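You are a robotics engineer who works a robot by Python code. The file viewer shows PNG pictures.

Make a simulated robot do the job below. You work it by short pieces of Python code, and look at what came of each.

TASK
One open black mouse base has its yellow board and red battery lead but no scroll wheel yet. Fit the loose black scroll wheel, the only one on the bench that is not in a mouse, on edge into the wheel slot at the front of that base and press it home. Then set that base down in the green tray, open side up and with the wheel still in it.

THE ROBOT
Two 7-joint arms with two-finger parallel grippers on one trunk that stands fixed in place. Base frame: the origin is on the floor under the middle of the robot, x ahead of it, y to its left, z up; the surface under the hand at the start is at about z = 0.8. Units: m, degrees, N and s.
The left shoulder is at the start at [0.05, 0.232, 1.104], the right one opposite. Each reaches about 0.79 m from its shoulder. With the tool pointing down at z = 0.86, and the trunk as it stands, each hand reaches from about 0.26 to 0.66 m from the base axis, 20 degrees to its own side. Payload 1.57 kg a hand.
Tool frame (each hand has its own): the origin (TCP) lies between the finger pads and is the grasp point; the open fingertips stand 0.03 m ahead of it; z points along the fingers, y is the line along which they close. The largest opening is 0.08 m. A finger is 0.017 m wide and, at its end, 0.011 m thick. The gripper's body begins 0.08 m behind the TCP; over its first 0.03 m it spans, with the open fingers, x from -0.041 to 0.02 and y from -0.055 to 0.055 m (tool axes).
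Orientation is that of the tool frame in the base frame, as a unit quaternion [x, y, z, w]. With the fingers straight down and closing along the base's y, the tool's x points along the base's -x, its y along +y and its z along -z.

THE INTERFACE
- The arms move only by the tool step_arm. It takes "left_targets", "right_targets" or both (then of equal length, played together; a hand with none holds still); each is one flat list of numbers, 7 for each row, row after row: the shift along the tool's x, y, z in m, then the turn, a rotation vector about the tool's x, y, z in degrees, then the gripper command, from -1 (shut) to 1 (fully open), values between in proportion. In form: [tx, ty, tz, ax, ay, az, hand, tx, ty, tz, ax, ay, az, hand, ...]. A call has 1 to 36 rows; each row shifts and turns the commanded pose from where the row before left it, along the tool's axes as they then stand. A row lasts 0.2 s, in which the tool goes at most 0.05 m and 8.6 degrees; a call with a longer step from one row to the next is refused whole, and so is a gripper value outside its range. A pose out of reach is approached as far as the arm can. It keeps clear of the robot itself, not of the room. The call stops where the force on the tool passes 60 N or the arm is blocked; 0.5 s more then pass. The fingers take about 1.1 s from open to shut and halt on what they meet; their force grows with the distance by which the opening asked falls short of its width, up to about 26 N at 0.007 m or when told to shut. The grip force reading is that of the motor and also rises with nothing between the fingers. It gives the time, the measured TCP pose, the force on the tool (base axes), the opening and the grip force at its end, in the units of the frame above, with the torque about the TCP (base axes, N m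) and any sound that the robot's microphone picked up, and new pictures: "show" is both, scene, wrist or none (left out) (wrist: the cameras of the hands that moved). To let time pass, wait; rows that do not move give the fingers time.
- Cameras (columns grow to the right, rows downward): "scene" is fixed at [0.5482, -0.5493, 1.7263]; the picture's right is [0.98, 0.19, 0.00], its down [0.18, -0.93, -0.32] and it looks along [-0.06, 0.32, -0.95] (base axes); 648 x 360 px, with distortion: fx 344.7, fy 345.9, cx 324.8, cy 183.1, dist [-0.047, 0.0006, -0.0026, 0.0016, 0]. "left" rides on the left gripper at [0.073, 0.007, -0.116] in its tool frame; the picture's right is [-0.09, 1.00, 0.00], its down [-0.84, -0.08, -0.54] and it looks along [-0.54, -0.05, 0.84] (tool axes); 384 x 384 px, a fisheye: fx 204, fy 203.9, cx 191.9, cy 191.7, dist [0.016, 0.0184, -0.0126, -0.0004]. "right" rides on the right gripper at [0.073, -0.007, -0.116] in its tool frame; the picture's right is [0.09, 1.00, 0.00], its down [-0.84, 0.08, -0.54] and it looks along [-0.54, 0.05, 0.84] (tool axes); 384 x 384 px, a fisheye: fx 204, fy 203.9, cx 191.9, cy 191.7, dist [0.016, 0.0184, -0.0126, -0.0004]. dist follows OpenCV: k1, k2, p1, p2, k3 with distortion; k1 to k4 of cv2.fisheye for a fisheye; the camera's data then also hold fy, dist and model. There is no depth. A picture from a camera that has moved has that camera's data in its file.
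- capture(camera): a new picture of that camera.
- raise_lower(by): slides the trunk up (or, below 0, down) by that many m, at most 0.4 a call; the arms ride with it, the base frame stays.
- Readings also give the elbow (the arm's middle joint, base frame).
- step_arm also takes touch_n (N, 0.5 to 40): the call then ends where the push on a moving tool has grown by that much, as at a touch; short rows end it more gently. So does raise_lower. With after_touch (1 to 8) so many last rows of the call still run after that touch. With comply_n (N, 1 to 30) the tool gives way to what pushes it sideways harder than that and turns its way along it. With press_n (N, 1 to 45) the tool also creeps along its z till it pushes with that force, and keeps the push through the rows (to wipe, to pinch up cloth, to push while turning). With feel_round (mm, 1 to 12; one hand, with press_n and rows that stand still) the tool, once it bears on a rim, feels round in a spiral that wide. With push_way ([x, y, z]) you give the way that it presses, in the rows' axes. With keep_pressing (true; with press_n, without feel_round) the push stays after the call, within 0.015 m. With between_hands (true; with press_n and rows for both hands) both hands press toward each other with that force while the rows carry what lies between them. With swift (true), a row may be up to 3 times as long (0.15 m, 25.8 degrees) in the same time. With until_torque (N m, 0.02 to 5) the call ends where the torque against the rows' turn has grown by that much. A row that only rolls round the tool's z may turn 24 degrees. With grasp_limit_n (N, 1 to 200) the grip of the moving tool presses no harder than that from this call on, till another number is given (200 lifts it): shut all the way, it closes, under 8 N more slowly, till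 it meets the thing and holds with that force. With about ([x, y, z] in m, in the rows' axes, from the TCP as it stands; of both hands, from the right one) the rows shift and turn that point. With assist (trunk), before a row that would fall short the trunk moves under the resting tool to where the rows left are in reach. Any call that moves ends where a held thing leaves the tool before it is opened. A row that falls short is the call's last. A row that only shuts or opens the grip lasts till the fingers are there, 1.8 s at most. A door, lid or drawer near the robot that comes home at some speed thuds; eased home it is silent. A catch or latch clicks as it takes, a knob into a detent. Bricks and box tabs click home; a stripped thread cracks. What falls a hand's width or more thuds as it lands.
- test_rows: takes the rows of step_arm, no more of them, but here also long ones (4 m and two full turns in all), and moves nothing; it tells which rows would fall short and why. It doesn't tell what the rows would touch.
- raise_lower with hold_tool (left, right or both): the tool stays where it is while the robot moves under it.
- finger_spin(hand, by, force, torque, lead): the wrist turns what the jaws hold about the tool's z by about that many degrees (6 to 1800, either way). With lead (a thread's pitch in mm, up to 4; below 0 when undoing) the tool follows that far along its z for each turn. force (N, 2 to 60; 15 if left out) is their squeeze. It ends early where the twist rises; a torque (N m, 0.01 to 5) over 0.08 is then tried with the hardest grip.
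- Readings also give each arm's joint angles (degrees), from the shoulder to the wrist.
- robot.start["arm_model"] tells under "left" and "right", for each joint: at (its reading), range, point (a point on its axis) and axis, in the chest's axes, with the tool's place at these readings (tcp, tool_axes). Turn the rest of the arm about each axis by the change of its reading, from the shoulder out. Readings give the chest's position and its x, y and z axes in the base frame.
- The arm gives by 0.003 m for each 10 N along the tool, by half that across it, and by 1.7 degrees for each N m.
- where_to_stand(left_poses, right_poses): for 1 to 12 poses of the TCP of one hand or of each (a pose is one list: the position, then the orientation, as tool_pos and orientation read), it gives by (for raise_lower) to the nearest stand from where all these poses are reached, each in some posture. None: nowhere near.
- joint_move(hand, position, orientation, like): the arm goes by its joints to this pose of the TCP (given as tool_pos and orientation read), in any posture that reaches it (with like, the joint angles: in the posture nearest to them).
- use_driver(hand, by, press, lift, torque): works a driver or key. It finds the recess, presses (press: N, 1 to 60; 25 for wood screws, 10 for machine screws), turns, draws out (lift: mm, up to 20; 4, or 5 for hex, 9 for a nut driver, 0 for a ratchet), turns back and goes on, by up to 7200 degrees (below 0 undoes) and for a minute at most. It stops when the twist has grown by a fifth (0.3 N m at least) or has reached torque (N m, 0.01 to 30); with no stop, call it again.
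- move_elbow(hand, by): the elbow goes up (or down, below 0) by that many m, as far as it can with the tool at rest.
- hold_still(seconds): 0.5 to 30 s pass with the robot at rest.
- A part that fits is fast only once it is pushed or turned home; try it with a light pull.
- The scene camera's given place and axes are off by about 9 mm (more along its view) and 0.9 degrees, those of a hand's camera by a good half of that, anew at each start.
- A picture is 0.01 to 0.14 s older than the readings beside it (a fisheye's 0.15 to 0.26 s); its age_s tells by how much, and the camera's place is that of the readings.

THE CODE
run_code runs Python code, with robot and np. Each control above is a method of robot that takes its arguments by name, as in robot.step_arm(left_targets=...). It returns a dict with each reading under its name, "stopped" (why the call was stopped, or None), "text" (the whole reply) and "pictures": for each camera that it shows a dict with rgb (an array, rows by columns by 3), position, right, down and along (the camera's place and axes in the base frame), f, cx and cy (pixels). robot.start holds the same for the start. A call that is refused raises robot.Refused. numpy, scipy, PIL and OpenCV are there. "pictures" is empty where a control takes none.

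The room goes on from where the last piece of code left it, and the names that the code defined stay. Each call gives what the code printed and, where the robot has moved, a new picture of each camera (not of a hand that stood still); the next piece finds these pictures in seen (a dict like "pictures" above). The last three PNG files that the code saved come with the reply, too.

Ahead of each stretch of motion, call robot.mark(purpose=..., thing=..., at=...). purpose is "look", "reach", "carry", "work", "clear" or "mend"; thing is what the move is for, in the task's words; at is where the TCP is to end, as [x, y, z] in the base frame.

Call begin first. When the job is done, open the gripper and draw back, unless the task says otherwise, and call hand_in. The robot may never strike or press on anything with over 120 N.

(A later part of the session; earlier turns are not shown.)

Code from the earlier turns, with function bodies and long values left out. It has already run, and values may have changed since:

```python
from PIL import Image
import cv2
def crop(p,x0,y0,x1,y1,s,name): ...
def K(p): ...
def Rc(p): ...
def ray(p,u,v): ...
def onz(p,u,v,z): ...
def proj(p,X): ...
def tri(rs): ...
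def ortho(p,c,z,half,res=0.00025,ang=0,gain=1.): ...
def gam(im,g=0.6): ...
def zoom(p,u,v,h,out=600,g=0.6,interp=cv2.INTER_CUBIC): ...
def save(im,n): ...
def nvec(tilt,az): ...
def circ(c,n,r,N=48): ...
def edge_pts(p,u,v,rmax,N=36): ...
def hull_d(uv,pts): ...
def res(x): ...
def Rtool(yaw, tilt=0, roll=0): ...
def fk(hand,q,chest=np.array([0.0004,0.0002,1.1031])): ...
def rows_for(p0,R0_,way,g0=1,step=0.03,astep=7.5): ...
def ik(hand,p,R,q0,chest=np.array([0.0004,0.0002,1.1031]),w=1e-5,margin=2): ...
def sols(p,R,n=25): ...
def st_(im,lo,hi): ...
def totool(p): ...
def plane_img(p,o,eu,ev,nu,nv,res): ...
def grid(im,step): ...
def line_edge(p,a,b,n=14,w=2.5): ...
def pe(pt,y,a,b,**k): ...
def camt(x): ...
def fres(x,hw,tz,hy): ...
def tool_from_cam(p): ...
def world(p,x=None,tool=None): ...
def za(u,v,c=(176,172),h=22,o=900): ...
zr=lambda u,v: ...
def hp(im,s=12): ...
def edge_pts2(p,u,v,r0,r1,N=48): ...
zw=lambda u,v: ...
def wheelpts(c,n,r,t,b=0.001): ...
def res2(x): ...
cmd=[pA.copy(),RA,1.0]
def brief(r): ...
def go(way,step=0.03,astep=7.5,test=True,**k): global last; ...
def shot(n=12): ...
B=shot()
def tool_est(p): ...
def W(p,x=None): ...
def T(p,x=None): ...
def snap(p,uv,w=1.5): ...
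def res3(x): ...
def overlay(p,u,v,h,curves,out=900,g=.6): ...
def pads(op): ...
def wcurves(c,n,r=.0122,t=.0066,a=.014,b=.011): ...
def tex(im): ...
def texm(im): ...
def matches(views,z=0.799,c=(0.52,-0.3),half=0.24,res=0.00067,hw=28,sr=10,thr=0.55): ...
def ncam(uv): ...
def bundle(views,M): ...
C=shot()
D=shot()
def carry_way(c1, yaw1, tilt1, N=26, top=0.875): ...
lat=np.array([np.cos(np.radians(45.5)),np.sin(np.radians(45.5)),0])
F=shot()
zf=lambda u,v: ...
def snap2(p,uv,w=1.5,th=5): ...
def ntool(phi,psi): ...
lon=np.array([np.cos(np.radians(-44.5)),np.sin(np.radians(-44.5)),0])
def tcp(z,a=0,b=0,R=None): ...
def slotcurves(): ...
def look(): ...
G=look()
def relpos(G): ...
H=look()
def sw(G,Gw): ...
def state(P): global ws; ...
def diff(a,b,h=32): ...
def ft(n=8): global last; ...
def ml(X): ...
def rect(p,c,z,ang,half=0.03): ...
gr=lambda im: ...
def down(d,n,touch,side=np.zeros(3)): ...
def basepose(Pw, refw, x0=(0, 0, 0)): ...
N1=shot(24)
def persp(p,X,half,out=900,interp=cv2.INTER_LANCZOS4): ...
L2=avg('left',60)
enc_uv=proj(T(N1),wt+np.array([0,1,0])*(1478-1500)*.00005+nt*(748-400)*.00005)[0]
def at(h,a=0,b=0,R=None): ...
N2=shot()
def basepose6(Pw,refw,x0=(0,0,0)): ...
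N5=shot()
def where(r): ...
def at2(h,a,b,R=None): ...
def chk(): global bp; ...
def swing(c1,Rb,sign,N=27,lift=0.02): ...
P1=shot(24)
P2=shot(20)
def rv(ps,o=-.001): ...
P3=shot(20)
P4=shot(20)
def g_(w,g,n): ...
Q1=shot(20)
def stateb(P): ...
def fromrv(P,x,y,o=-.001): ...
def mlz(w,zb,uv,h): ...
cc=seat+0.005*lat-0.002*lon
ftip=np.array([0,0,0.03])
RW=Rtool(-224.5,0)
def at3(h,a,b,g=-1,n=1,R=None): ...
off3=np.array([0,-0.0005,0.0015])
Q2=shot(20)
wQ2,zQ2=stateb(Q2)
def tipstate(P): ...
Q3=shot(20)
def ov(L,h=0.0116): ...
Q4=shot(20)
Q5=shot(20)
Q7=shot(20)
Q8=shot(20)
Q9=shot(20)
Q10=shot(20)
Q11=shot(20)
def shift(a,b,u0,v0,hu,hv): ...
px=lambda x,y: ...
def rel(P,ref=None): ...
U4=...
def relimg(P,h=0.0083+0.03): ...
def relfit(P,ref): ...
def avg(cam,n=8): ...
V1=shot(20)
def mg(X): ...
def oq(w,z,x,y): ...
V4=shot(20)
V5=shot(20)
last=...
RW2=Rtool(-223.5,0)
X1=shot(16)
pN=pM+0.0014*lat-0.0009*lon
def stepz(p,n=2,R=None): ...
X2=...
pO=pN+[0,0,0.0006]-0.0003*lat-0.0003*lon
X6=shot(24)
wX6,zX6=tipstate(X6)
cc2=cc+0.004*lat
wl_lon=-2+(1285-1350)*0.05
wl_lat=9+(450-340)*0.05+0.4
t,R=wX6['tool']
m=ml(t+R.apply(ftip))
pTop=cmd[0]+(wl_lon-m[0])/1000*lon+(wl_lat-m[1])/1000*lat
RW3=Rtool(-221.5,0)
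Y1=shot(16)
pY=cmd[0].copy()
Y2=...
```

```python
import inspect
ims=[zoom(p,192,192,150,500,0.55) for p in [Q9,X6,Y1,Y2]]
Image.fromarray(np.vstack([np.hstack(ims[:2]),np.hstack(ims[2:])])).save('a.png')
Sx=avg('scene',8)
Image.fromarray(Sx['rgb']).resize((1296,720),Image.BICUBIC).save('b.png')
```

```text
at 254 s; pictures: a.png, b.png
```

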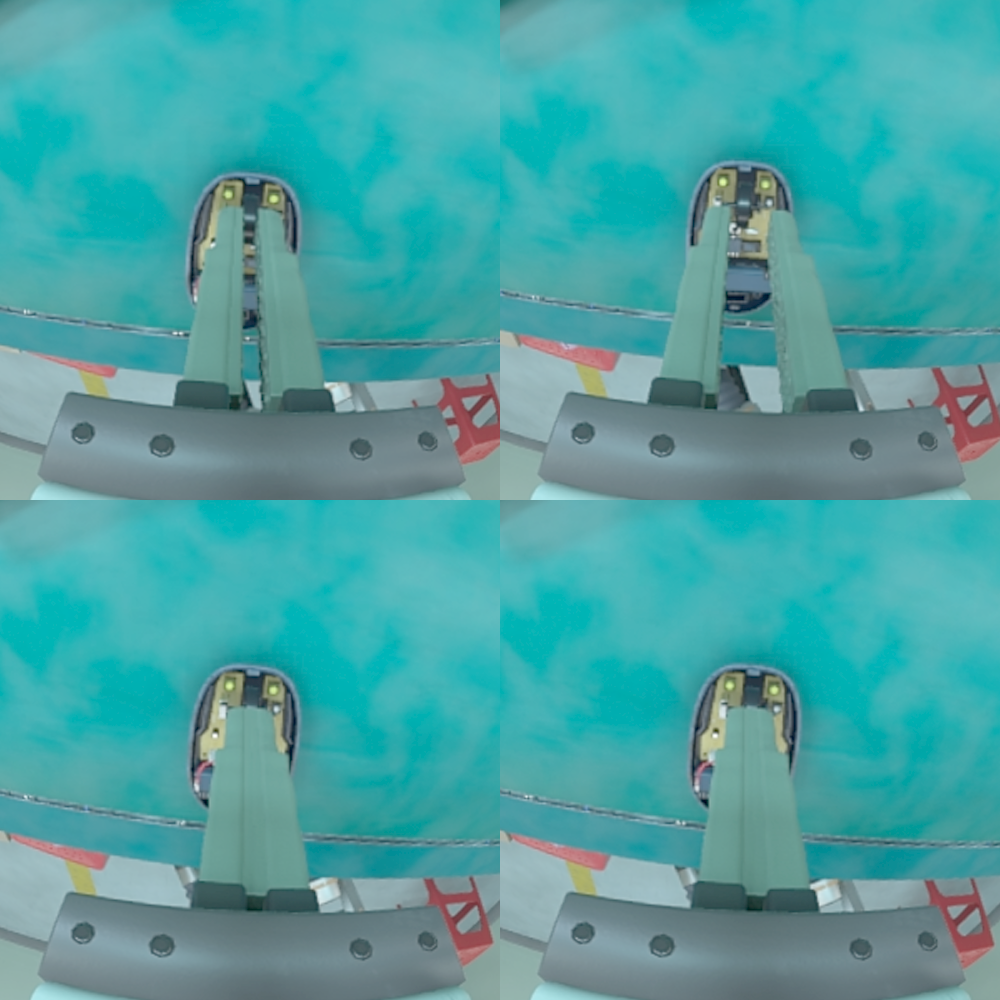

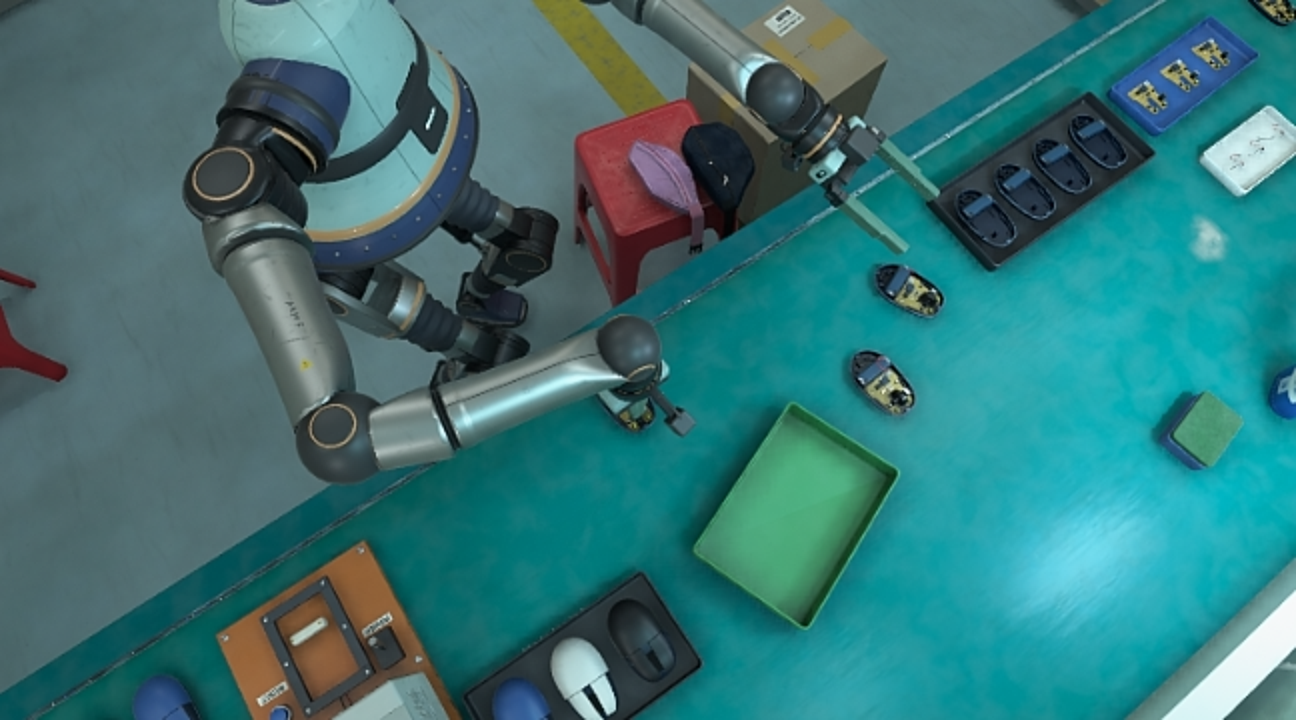

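```python
for nme in 'G H I1 I2 J J2 K1 K2 K3 K4 K5 N1 N2 N3 N4 N5 O1 O2 O3 P1 P2 P3 P4 Q1 Q2 Q3 Q4 Q5 Q6 Q7 Q8 Q9 Q10 Q11 U1 U2 U3 U4 V1 V2 V3 V4 V5 X1 X2 X4 X5 X6 Y1 Y2'.split():
    p=globals().get(nme)
    try:
        t,R=p['tool'];c_=p['cmd']
        print(nme, 'tip',np.round(ml(t+R.apply(ftip)),1),'cmd tip',np.round(ml(c_[0]+c_[1].apply(ftip)),1),'z',R.apply([0,0,1]).round(2), 'x',R.apply([1,0,0]).round(2))
    except Exception as e: print(nme,'err',e)
```

```text
G tip [-2.3 -6.8 28.6] cmd tip [-0.3 -6.6 27.3] z [-0.45 -0.46 -0.77] x [-0.53 -0.55  0.64]
H tip [-0.1 -6.2 20.5] cmd tip [-0.2 -6.6 19.8] z [-0.45 -0.46 -0.77] x [-0.53 -0.55  0.64]
I1 tip [-1.1 -6.7 20.4] cmd tip [-0.8 -6.  18.3] z [-0.45 -0.46 -0.76] x [-0.53 -0.55  0.64]
I2 tip [-1.1 -6.7 20.4] cmd tip [-0.8 -6.  18.3] z [-0.45 -0.46 -0.76] x [-0.53 -0.55  0.64]
J err 'cmd'
J2 tip [ 0.  -8.9 19. ] cmd tip [-0.8 -7.9 17.7] z [-0.45 -0.46 -0.76] x [-0.54 -0.55  0.64]
K1 tip [-0.8 -9.4 18.6] cmd tip [-0.8 -7.6 15.2] z [-0.45 -0.46 -0.76] x [-0.54 -0.55  0.64]
K2 tip [-2.1 -7.8 17.8] cmd tip [-0.8 -7.1 14.4] z [-0.45 -0.46 -0.76] x [-0.54 -0.54  0.65]
K3 err 'cmd'
K4 err 'cmd'
K5 tip [ 0.1 -6.8 19.8] cmd tip [-0.4 -6.9 18.4] z [-0.37 -0.54 -0.76] x [-0.59 -0.49  0.64]
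N1 tip [ 1.1 -5.6 34.3] cmd tip [-0.2 -6.9 32.4] z [-0.45 -0.46 -0.77] x [-0.53 -0.56  0.64]
N2 tip [ 0.3 -3.3 23.1] cmd tip [-0.1 -2.9 21.3] z [-0.4  -0.55 -0.73] x [-0.57 -0.48  0.67]
N3 tip [ 0.5 -4.5 22. ] cmd tip [-0.5 -2.9 19.4] z [-0.4  -0.55 -0.73] x [-0.57 -0.48  0.67]
N4 tip [ 0.5 -4.5 22. ] cmd tip [-0.5 -2.9 16.1] z [-0.4  -0.56 -0.73] x [-0.57 -0.47  0.68]
N5 tip [-1.9 -3.3 20.8] cmd tip [-0.5 -3.4 12.1] z [-0.41 -0.55 -0.73] x [-0.57 -0.47  0.68]
O1 tip [ 0.5 -7.2 17.1] cmd tip [-0.5 -6.1 13.8] z [-0.43 -0.56 -0.7 ] x [-0.56 -0.45  0.7 ]
O2 err 'cmd'
O3 tip [-1.6 -4.7 18. ] cmd tip [-0.7 -3.9 15.4] z [-0.45 -0.56 -0.69] x [-0.54 -0.45  0.71]
P1 tip [ -1.4 -13.4  38.2] cmd tip [ -1.7 -13.5  37.2] z [ 0.49  0.51 -0.71] x [0.49 0.51 0.71]
P2 tip [-2.5 11.5 24.1] cmd tip [-2.1 11.9 22.7] z [ 0.53  0.47 -0.71] x [0.45 0.55 0.7 ]
P3 tip [-1.3 10.9 17.9] cmd tip [-2.1 11.7 14.8] z [ 0.53  0.47 -0.71] x [0.45 0.55 0.7 ]
P4 err 'cmd'
Q1 tip [-2.5 10.4 40. ] cmd tip [-2.  12.2 37.2] z [ 0.54  0.47 -0.7 ] x [0.45 0.55 0.71]
Q2 tip [-3.5  5.  36. ] cmd tip [-2.7  6.  33.5] z [-0.01  0.   -1.  ] x [ 0.71 -0.7  -0.  ]
Q3 tip [-2.3  5.5 22.2] cmd tip [-2.7  5.2 20.7] z [-0.  0. -1.] x [ 0.71 -0.7  -0.  ]
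Q4 tip [-3.5  5.5 30. ] cmd tip [-3.9  6.9 28.5] z [-0.  0. -1.] x [ 0.71 -0.7  -0.  ]
Q5 tip [-5.4  4.  21.6] cmd tip [-3.9  7.5 19.2] z [-0.  0. -1.] x [ 0.71 -0.7  -0.  ]
Q6 tip [-3.6  6.2 22.9] cmd tip [-3.9  8.2 15. ] z [-0. -0. -1.] x [ 0.71 -0.7  -0.  ]
Q7 tip [-3.6  6.5 22.8] cmd tip [-3.9  7.   9. ] z [-0. -0. -1.] x [ 0.71 -0.7   0.  ]
Q8 tip [-4.2  5.9 25.2] cmd tip [-3.9  8.2 21. ] z [-0.  0. -1.] x [ 0.71 -0.7  -0.  ]
Q9 err 'cmd'
Q10 tip [-3.6  8.8 23.1] cmd tip [-3.4  9.4 20.5] z [-0.  0. -1.] x [ 0.71 -0.7  -0.  ]
Q11 tip [-3.1  8.3 25.7] cmd tip [-3.4  9.4 23. ] z [-0.  0. -1.] x [ 0.71 -0.7  -0.  ]
U1 tip [-3.6  8.3 21.4] cmd tip [-3.4  9.5 19.8] z [-0. -0. -1.] x [ 0.71 -0.7  -0.  ]
U2 tip [-3.9  8.9 22.6] cmd tip [-4.2 10.3 18.7] z [-0. -0. -1.] x [ 0.71 -0.7  -0.  ]
U3 tip [-3.9  9.1 22.4] cmd tip [-4.2  9.9 16.7] z [-0.  0. -1.] x [ 0.71 -0.7  -0.  ]
U4 tip [-4.   9.2 22.4] cmd tip [-4.2  9.3 14. ] z [ 0.  0. -1.] x [ 0.71 -0.7   0.  ]
V1 tip [-2.3 10.5 24.1] cmd tip [-3.7 11.2 22.5] z [-0.  0. -1.] x [ 0.71 -0.7  -0.  ]
V2 tip [-4.   9.5 22.1] cmd tip [-4.1 11.4 18.7] z [-0. -0. -1.] x [ 0.71 -0.7  -0.  ]
V3 tip [-4.1  9.6 22.1] cmd tip [-4.1 10.6 14. ] z [ 0.  0. -1.] x [ 0.71 -0.7   0.  ]
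V4 tip [-4.2  9.6 22.1] cmd tip [-3.3  9.4  9. ] z [ 0.  0. -1.] x [ 0.71 -0.7   0.  ]
V5 tip [-4.3 10.  29.9] cmd tip [-4.1 11.4 28.2] z [-0.  0. -1.] x [ 0.71 -0.7  -0.  ]
X1 tip [-5.1  9.1 25.4] cmd tip [-3.9 12.  22.7] z [-0.  0. -1.] x [ 0.72 -0.69 -0.  ]
X2 tip [-4.6 11.3 22.3] cmd tip [-4.8 12.3 13.7] z [-0. -0. -1.] x [ 0.72 -0.69 -0.  ]
X4 tip [-4.6 11.4 22.1] cmd tip [-4.8 12.5 18. ] z [-0.  0. -1.] x [ 0.72 -0.69 -0.  ]
X5 tip [-4.3 11.3 22.2] cmd tip [-5.1 12.5 19.8] z [-0.  0. -1.] x [ 0.72 -0.69 -0.  ]
X6 tip [-4.7 11.9 36.4] cmd tip [-5.1 12.5 34.8] z [-0.  0. -1.] x [ 0.72 -0.69 -0.  ]
Y1 tip [-6.2 14.8 29.6] cmd tip [-6.4 15.6 26.3] z [-0.  0. -1.] x [ 0.75 -0.66 -0.  ]
Y2 tip [-6.4 14.9 29.3] cmd tip [-6.  13.8 15.3] z [ 0.01  0.   -1.  ] x [ 0.75 -0.66  0.  ]
at 254 s; pictures: none, as the robot has not moved
```

```python
def row(ps,u=192,v=175,h=45,o=330):
    return np.hstack([grid(zoom(p,u,v,h,o,0.55),55) for p in ps])
save(np.vstack([row([Q7,Q8,Q9,Q10]),row([Q11,U4,V1,V4]),row([V5,X1,X2,X6])]),'a.png')
save(np.vstack([row([P2,P3,P4,Q1],h=60),row([Q2,Q3,Q4,Q5],h=60)]),'b.png')
for nme in 'Q5 Q6 Q7 Q8 Q9 Q10 Q11 U1 U2 U3 U4 V1 V2 V3 V4 V5 X1 X2 X4 X5'.split():
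    print(nme, relfit(globals()[nme],Q9).round(2))
```

```text
Q5 [-0.4  -1.32  0.58  0.04]
Q6 [-0.35 -1.26  0.38 -0.04]
Q7 [-0.3  -1.1   0.36 -0.1 ]
Q8 [-0.5  -0.69  0.48  2.47]
Q9 [0. 0. 0. 0.]
Q10 [-0.11 -0.07 -0.13  0.91]
Q11 [-0.15 -0.15 -0.04  3.1 ]
U1 [ 0.5  -0.62 -0.12  0.21]
U2 [-0.58 -0.52 -0.81 -0.17]
U3 [-0.65 -0.52 -0.95 -0.35]
U4 [-0.68 -0.43 -0.89 -0.4 ]
V1 [ 0.28 -0.11 -1.05  2.42]
V2 [ 0.23 -0.12 -1.03  0.13]
V3 [ 0.13 -0.12 -1.04 -0.02]
V4 [ 0.12 -0.06 -1.   -0.01]
V5 [-0.18 -0.5  -1.07  7.79]
X1 [ 0.51 -0.51 -0.23  3.45]
X2 [-0.37 -0.23 -1.37  0.06]
X4 [-0.37 -0.08 -1.39 -0.05]
X5 [-0.17 -0.13 -1.36  0.15]
at 254 s; pictures: a.png, b.png
```

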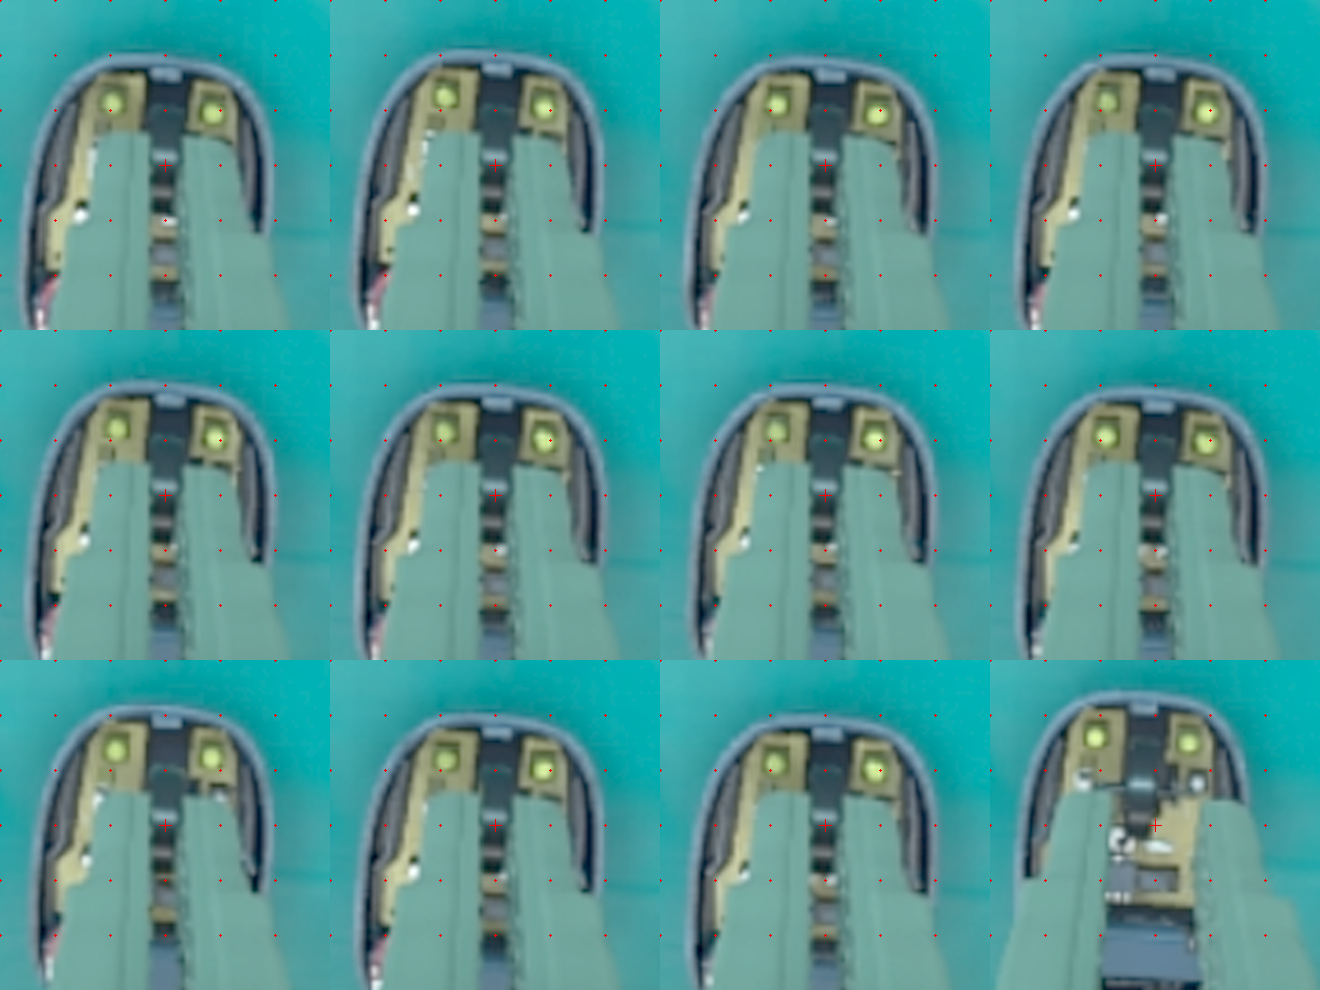

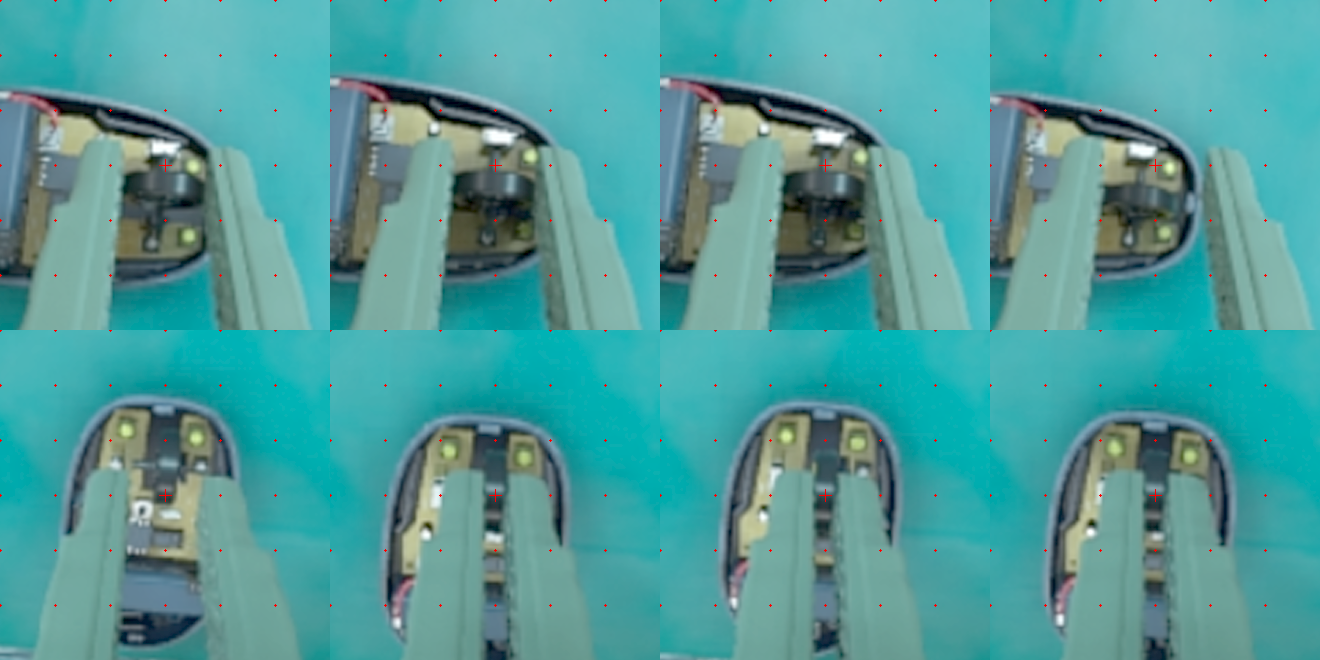

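```python
for nme in ['Y1','Y2','X5','Q3']:
    print(nme, relfit(globals()[nme],Q9).round(2))
print(off3, RW.as_quat(), RW2.as_quat(), RW3.as_quat())
print(Q9['tool'] if 'tool' in Q9 else None, Q9.keys())
save(np.vstack([row([Q9,Y1,Y2,X6],h=40)]),'a.png')
save(zoom(X6,187,162,32,900,0.5),'b.png')
```

```text
Y1 [-1.84  0.14  0.3   6.6 ]
Y2 [-2.02  0.27  0.28  6.36]
X5 [-0.17 -0.13 -1.36  0.15]
Q3 [ 0.68 -2.86  0.18  0.32]
[ 0.     -0.0005  0.0015] [ 0.9255 -0.3786  0.      0.    ] [ 0.9288 -0.3706  0.      0.    ] [ 0.9351 -0.3543  0.      0.    ]
(array([ 0.4768, -0.3117,  0.8492]), Rotation.from_matrix(array([[ 0.7125, -0.7017, -0.0019],
                            [-0.7017, -0.7125,  0.0008],
                            [-0.0019,  0.0008, -1.    ]]))) dict_keys(['position', 'right', 'down', 'along', 'f', 'cx', 'cy', 'fy', 'dist', 'model', 'age_s', 'rgb', 'tool'])
at 254 s; pictures: a.png, b.png
```

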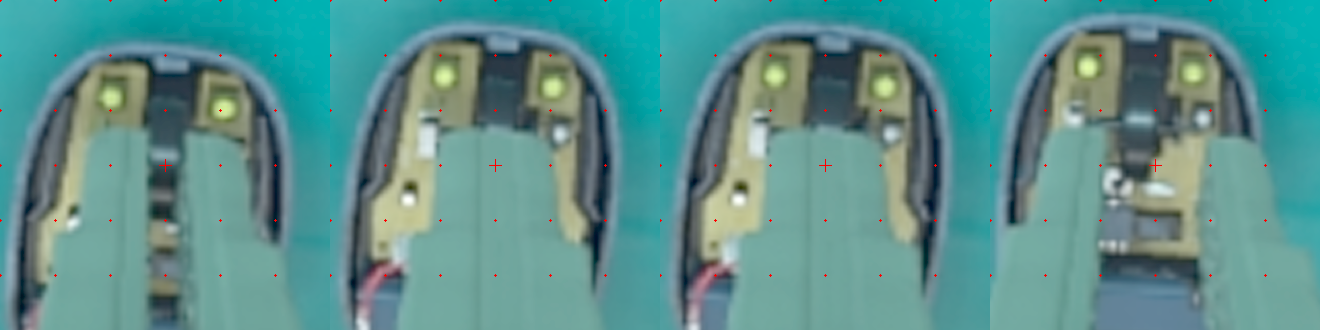

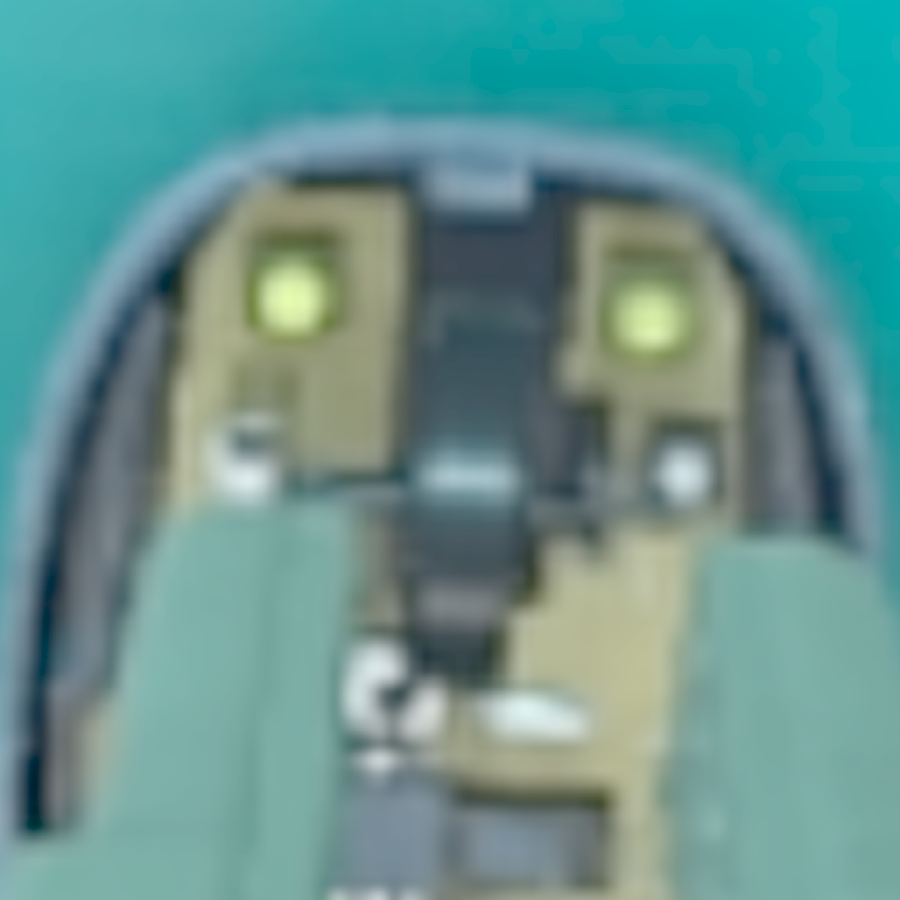

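```python
pZ=pY+[0,0,-0.0053]+0.001*lon
robot.mark(purpose='reach',thing='scroll wheel',at=[float(x) for x in pZ])
r=go([(pY,RW3,-1,2),(pY+[0,0,0.0035],RW3,-1,1),(pY+[0,0,0.004],RW3,-0.6,2),(pY+[0,0,0.003],RW3,-0.6,1),(pZ,RW3,-0.6,3)],test=False)
Z1=shot(10);print(relfit(Z1,Q9).round(2))
save(zoom(Z1,192,172,40,900,0.5),'a.png')
```

```text
stopped: None | pos [ 0.4805 -0.3062  0.8502] d_cmd(mm) [-0.6164 -0.4358  1.7   ] rot err [-0.03  0.25  0.03]
clock: 256.2
right_contact_force: [0.6, 1.5, 0.3]
right_wrist_torque: [-0.03, -0.02, 0.02]
right_opening: 0.0163
right_finger_force: 0.0
right_joint angles: [87.9, 53.3, -95.9, 89.4, -91.0, 82.7, 77.6]
right_elbow: [0.2433, -0.4566, 1.0969]
right joints allow a turn about the tool's z of: [90.0, -250.0]
chest position: [0.0004, 0.0, 1.1075]
cam-derived d_cmd [-0.0801 -0.085  -0.3757] [ 0.07  0.17 -0.08]
[-1.97 -0.67  0.32  1.59]
at 256 s; pictures: scene, right, a.png
```

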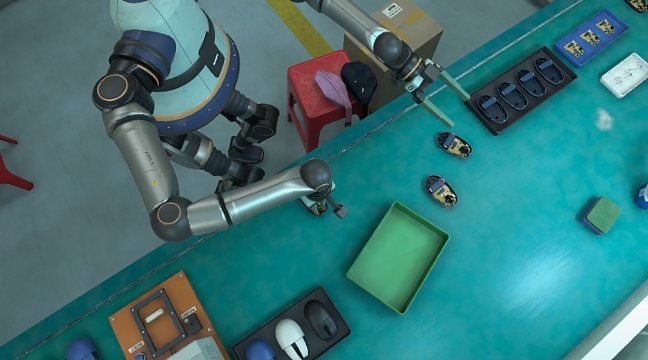

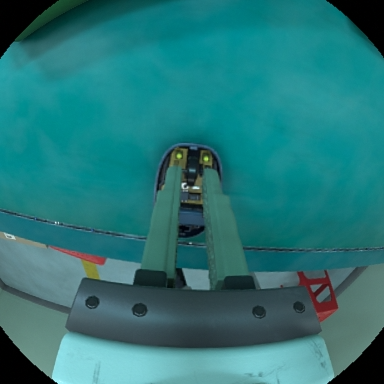

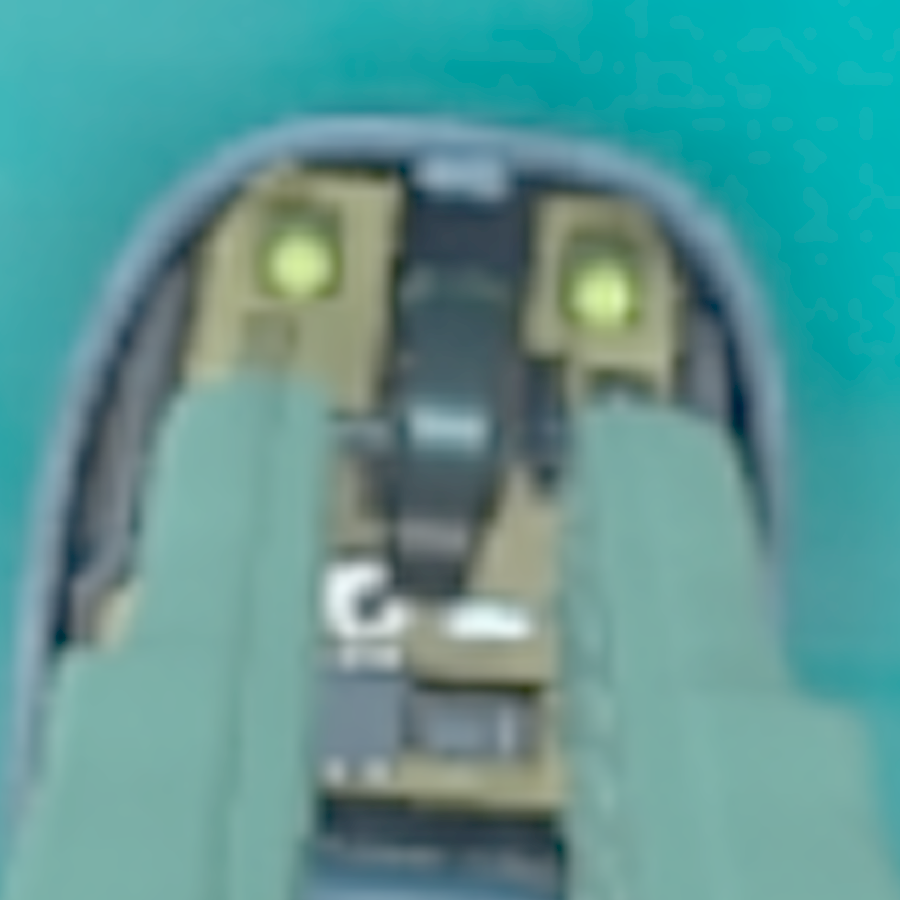

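```python
pZ2=pZ+0.0007*lat+0.0004*lon+[0,0,-0.0006]
r=go([(pZ2,RW3,-0.6,1),(pZ2,RW3,-1,1),(pZ2,RW3,-1,1)],test=False)
Z2=shot(10);print(relfit(Z2,Q9).round(2))
pZ3=pZ2+[0,0,0.004]
robot.mark(purpose='work',thing='scroll wheel',at=[float(x) for x in pZ3])
r=go([(pZ3,RW3,-1,4),(pZ3,RW3,-1,2)],test=False)
Z3=shot(10);print(relfit(Z3,Q9).round(2))
save(row([Q9,Z1,Z2,Z3],h=40),'a.png')
```

```text
stopped: None | pos [ 0.4805 -0.3063  0.8503] d_cmd(mm) [-1.3923 -0.7547  2.4   ] rot err [-0.03  0.25  0.03]
clock: 257.1
right_contact_force: [0.2, 0.0, -0.4]
right_mean force: [0.41, -0.03, 0.26]
right_wrist_torque: [0.02, 0.0, 0.01]
right_opening: 0.0058
right_finger_force: 25.9
right_joint angles: [87.9, 53.4, -95.9, 89.4, -91.0, 82.7, 77.6]
right_elbow: [0.2416, -0.455, 1.0978]
right joints allow a turn about the tool's z of: [90.0, -250.0]
chest position: [0.0003, 0.0, 1.1075]
cam-derived d_cmd [-0.9035 -0.4063  0.3963] [ 0.06  0.15 -0.1 ]
[-1.81  0.11  0.09  0.71]
stopped: None | pos [ 0.4815 -0.3061  0.8559] d_cmd(mm) [-0.3923 -0.5547  4.    ] rot err [-0.03  0.25  0.03]
clock: 258.4
right_contact_force: [0.5, 0.2, 0.0]
right_mean force: [0.15, 0.06, -0.25]
right_wrist_torque: [-0.04, 0.02, 0.01]
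right_opening: 0.0058
right_finger_force: 26.6
right_joint angles: [88.3, 53.4, -95.6, 89.4, -90.8, 83.3, 77.5]
right_elbow: [0.2398, -0.4584, 1.101]
right joints allow a turn about the tool's z of: [90.0, -250.0]
chest position: [0.0003, 0.0, 1.1075]
cam-derived d_cmd [-1.4211 -1.5075  3.1333] [0.03 0.2  0.05]
[-1.74 -0.07 -0.27  4.45]
at 258 s; pictures: scene, right, a.png
```

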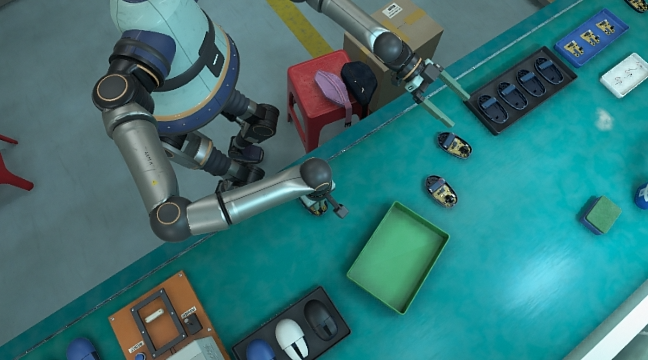

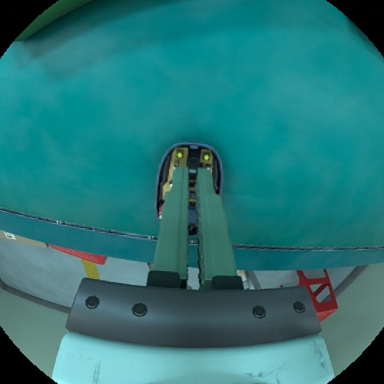

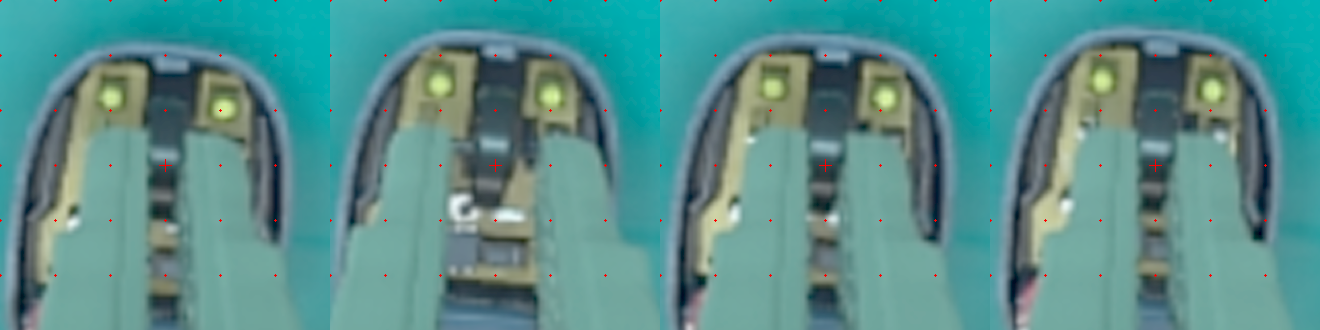

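```python
pZ4=pZ2+[0,0,0.040]
robot.mark(purpose='work',thing='scroll wheel',at=[float(x) for x in pZ2])
r=go([(pZ2+[0,0,0.010],RW3,-1,1),(pZ4,RW3,-1,3)],test=False)
Z4=shot(16)
pZ5=pZ2+[0,0,0.009]-0.0007*lat-0.0003*lon
r=go([(pZ5,RW3,-1,4)],test=False)
Z5=shot(12);print(relfit(Z5,Q9).round(2))
save(row([Z2,Z3,Z4,Z5],h=40),'a.png')
save(zoom(Z4,190,150,35,900,0.5),'b.png')
```

```text
stopped: None | pos [ 0.4808 -0.3074  0.8909] d_cmd(mm) [-1.0923 -1.8547  3.    ] rot err [0.08 0.21 0.03]
clock: 259.6
right_contact_force: [-0.5, -0.3, -0.4]
right_wrist_torque: [0.0, -0.01, -0.01]
right_opening: 0.0058
right_finger_force: 26.4
right_joint angles: [91.7, 53.9, -93.7, 90.0, -88.8, 87.9, 77.5]
right_elbow: [0.2389, -0.4582, 1.1132]
right joints allow a turn about the tool's z of: [90.0, -250.0]
chest position: [0.0003, 0.0, 1.1075]
cam-derived d_cmd [-0.3394 -1.75    1.5874] [ 0.11  0.2  -0.05]
stopped: None | pos [ 0.4783 -0.3062  0.8589] d_cmd(mm) [-2.8877 -0.3657  2.    ] rot err [-0.03  0.25  0.03]
clock: 260.8
right_contact_force: [-0.2, 0.0, -0.3]
right_wrist_torque: [0.04, 0.04, 0.0]
right_opening: 0.0058
right_finger_force: 25.9
right_joint angles: [89.6, 53.7, -96.6, 90.0, -90.1, 83.3, 77.8]
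right_elbow: [0.2383, -0.4593, 1.1042]
right joints allow a turn about the tool's z of: [90.0, -250.0]
chest position: [0.0003, 0.0, 1.1076]
cam-derived d_cmd [-1.1987 -0.7163  1.525 ] [0.02 0.2  0.03]
[-2.52 -1.63 -0.28  9.07]
at 261 s; pictures: scene, right, a.png, b.png
```

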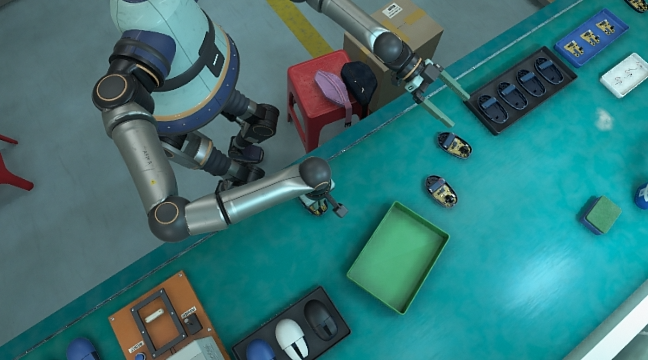

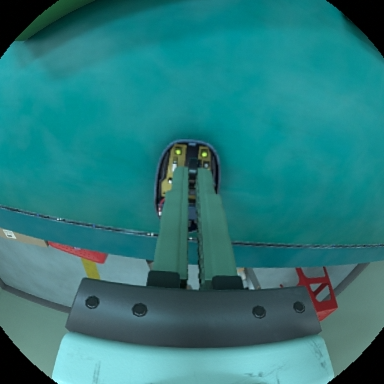

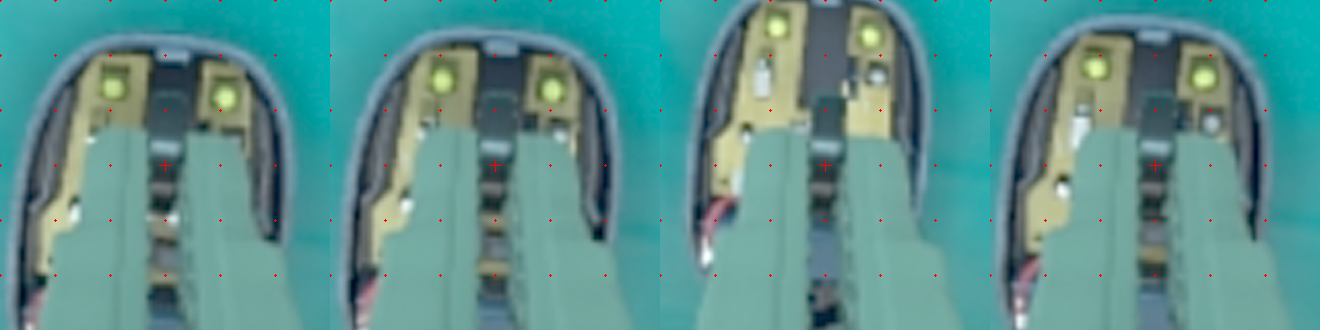

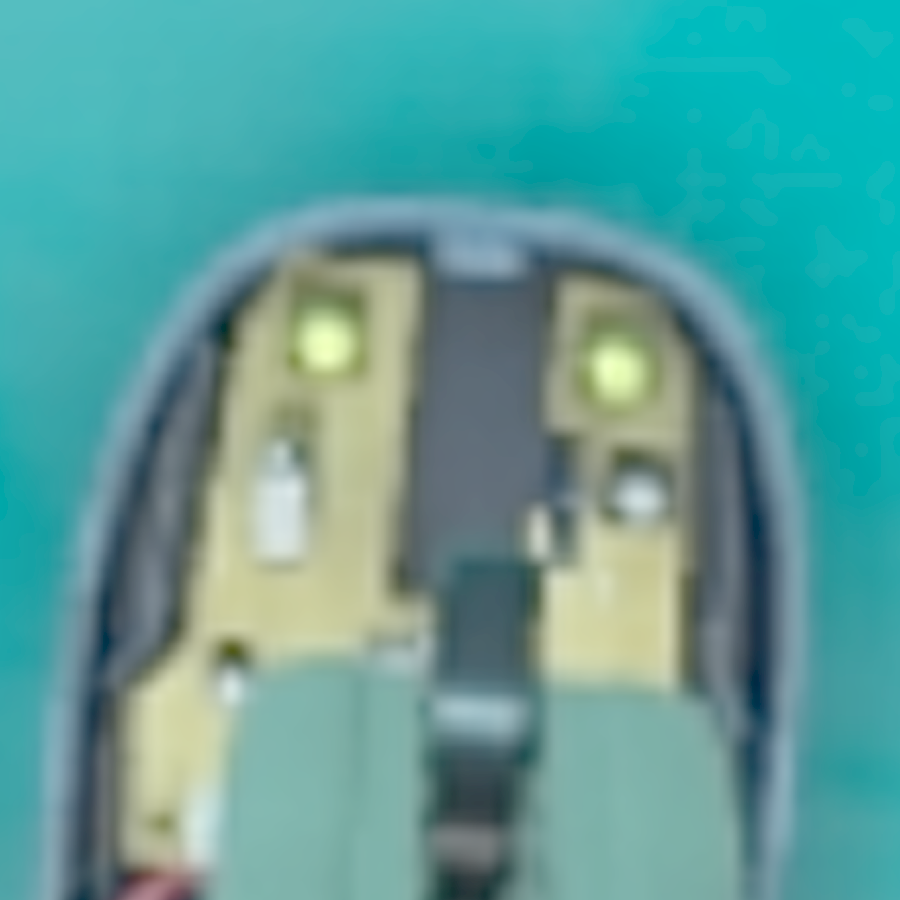

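```python
pZ6=pZ5+0.0008*lon+0.0011*lat+[0,0,-0.006]
r=go([(pZ5+0.0008*lon+0.0006*lat+[0,0,-0.002],RW3,-1,1),(pZ6,RW3,-1,2)],test=False)
Z6=shot(12);print(relfit(Z6,Q9).round(2))
save(row([Z2,Z3,Z5,Z6],h=40),'a.png')
```

```text
stopped: None | pos [ 0.4807 -0.3069  0.8534] d_cmd(mm) [-1.8293 -1.2895  2.5   ] rot err [-0.03  0.25  0.03]
clock: 261.7
right_contact_force: [0.0, -0.1, 0.4]
right_wrist_torque: [0.01, 0.01, 0.0]
right_opening: 0.0058
right_finger_force: 25.9
right_joint angles: [88.9, 53.3, -96.8, 89.3, -90.4, 82.6, 77.5]
right_elbow: [0.2431, -0.4562, 1.1017]
right joints allow a turn about the tool's z of: [90.0, -250.0]
chest position: [0.0003, 0.0, 1.1075]
cam-derived d_cmd [-1.4075 -0.9813  2.1708] [ 0.08  0.3  -0.01]
[-1.23 -0.16 -0.18  3.9 ]
at 262 s; pictures: scene, right, a.png
```

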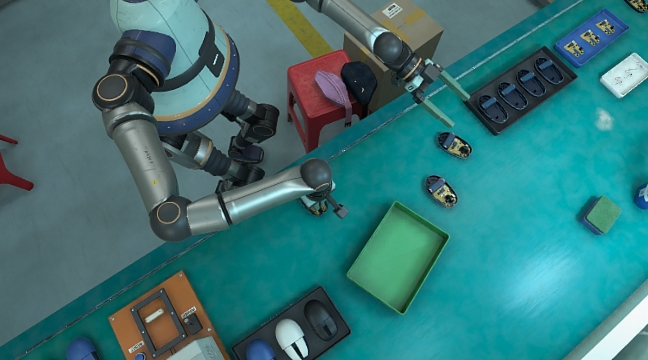

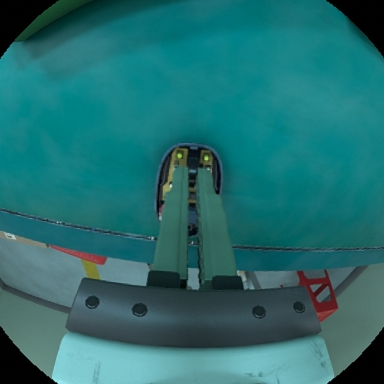

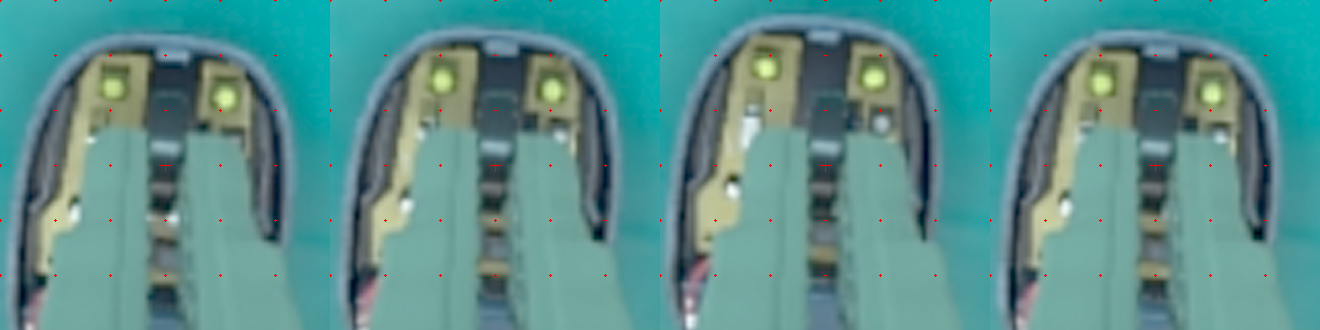

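```python
pZ7=pZ6-0.0004*lon+[0,0,-0.0032]
pZ8=pZ7+[0,0,-0.0065]-0.0008*lat+0.0002*lon
r=go([(pZ7,RW3,-1,2),(pZ8,RW3,-1,4),(pZ8,RW3,-1,3)],test=False)
Z7=shot(12);print(relfit(Z7,Q9).round(2))
save(row([Z2,Z3,Z6,Z7],h=40),'a.png')
```

```text
stopped: None | pos [ 0.4816 -0.3061  0.8521] d_cmd(mm) [-0.2259 -0.0591 10.9   ] rot err [-0.07  0.15 -0.08]
clock: 263.6
right_contact_force: [-3.0, -2.5, 13.8]
right_mean force: [-3.06, -1.39, 13.85]
right_wrist_torque: [-0.05, 0.13, 0.04]
right_opening: 0.0058
right_finger_force: 25.9
right_joint angles: [88.4, 53.1, -96.8, 88.9, -90.7, 82.2, 77.4]
right_elbow: [0.2401, -0.4564, 1.1004]
right joints allow a turn about the tool's z of: [90.0, -250.0]
chest position: [-0.0016, 0.0006, 1.1076]
cam-derived d_cmd [-0.2956 -0.749   8.6004] [-0.1   0.17 -0.07]
[-1.31 -0.13 -0.35  0.36]
at 264 s; pictures: scene, right, a.png
```

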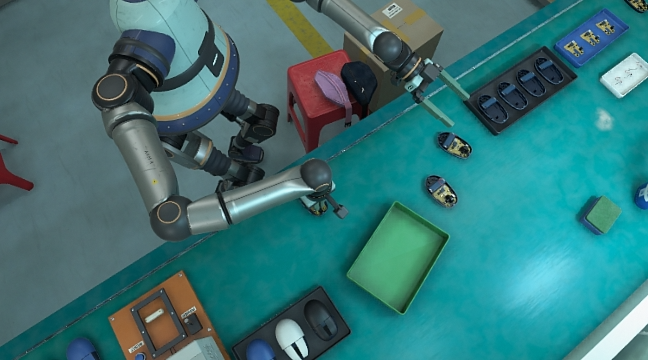

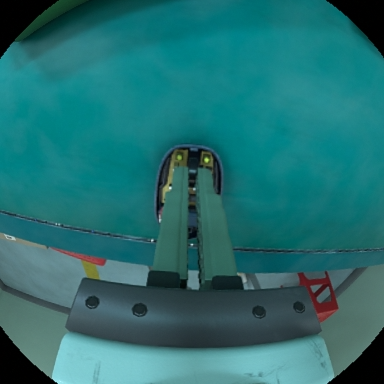

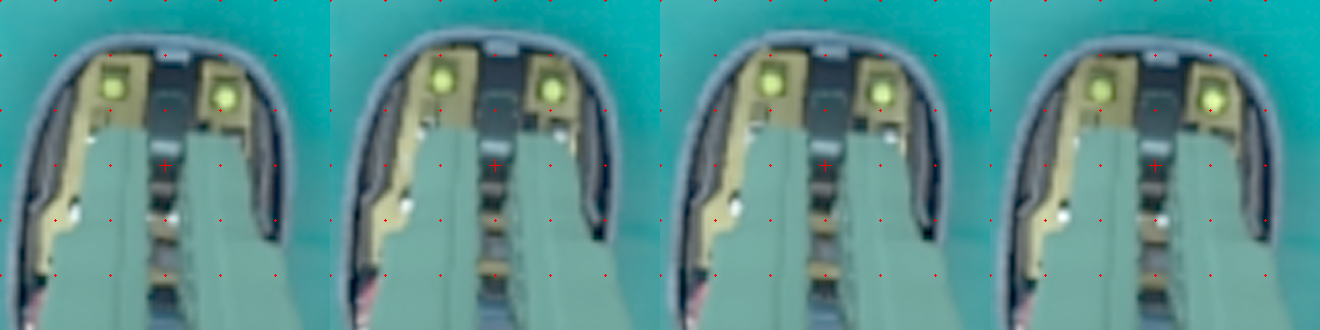

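```python
print(last.keys())
save(np.vstack([row([B,C,D],v=178,h=32,o=440),row([F,G,H],v=178,h=32,o=440)]),'a.png')
save(np.vstack([row([N1,N2,N5],v=178,h=32,o=440),row([P1,P2,Q1],v=178,h=32,o=440)]),'b.png')
save(np.hstack([zoom(L2,192,192,150,700,0.6),zoom(L2,enc_uv[0],enc_uv[1],25,700,0.6)]) if np.ndim(enc_uv)==1 else zoom(L2,192,192,150,700,0.6),'c.png')
print(enc_uv)
```

```text
dict_keys(['stopped', 'text', 'clock', 'left_tool_pos', 'left_orientation', 'left_contact_force', 'left_mean force', 'left_wrist_torque', 'left_opening', 'left_finger_force', 'left_joint angles', 'left_elbow', 'right_tool_pos', 'right_orientation', 'right_contact_force', 'right_mean force', 'right_wrist_torque', 'right_opening', 'right_finger_force', 'right_joint angles', 'right_elbow', "right joints allow a turn about the tool's z of", 'trunk travel left (down, up)', 'chest position', 'chest axes', 'pictures'])
[188.1513 205.931 ]
at 264 s; pictures: a.png, b.png, c.png
```

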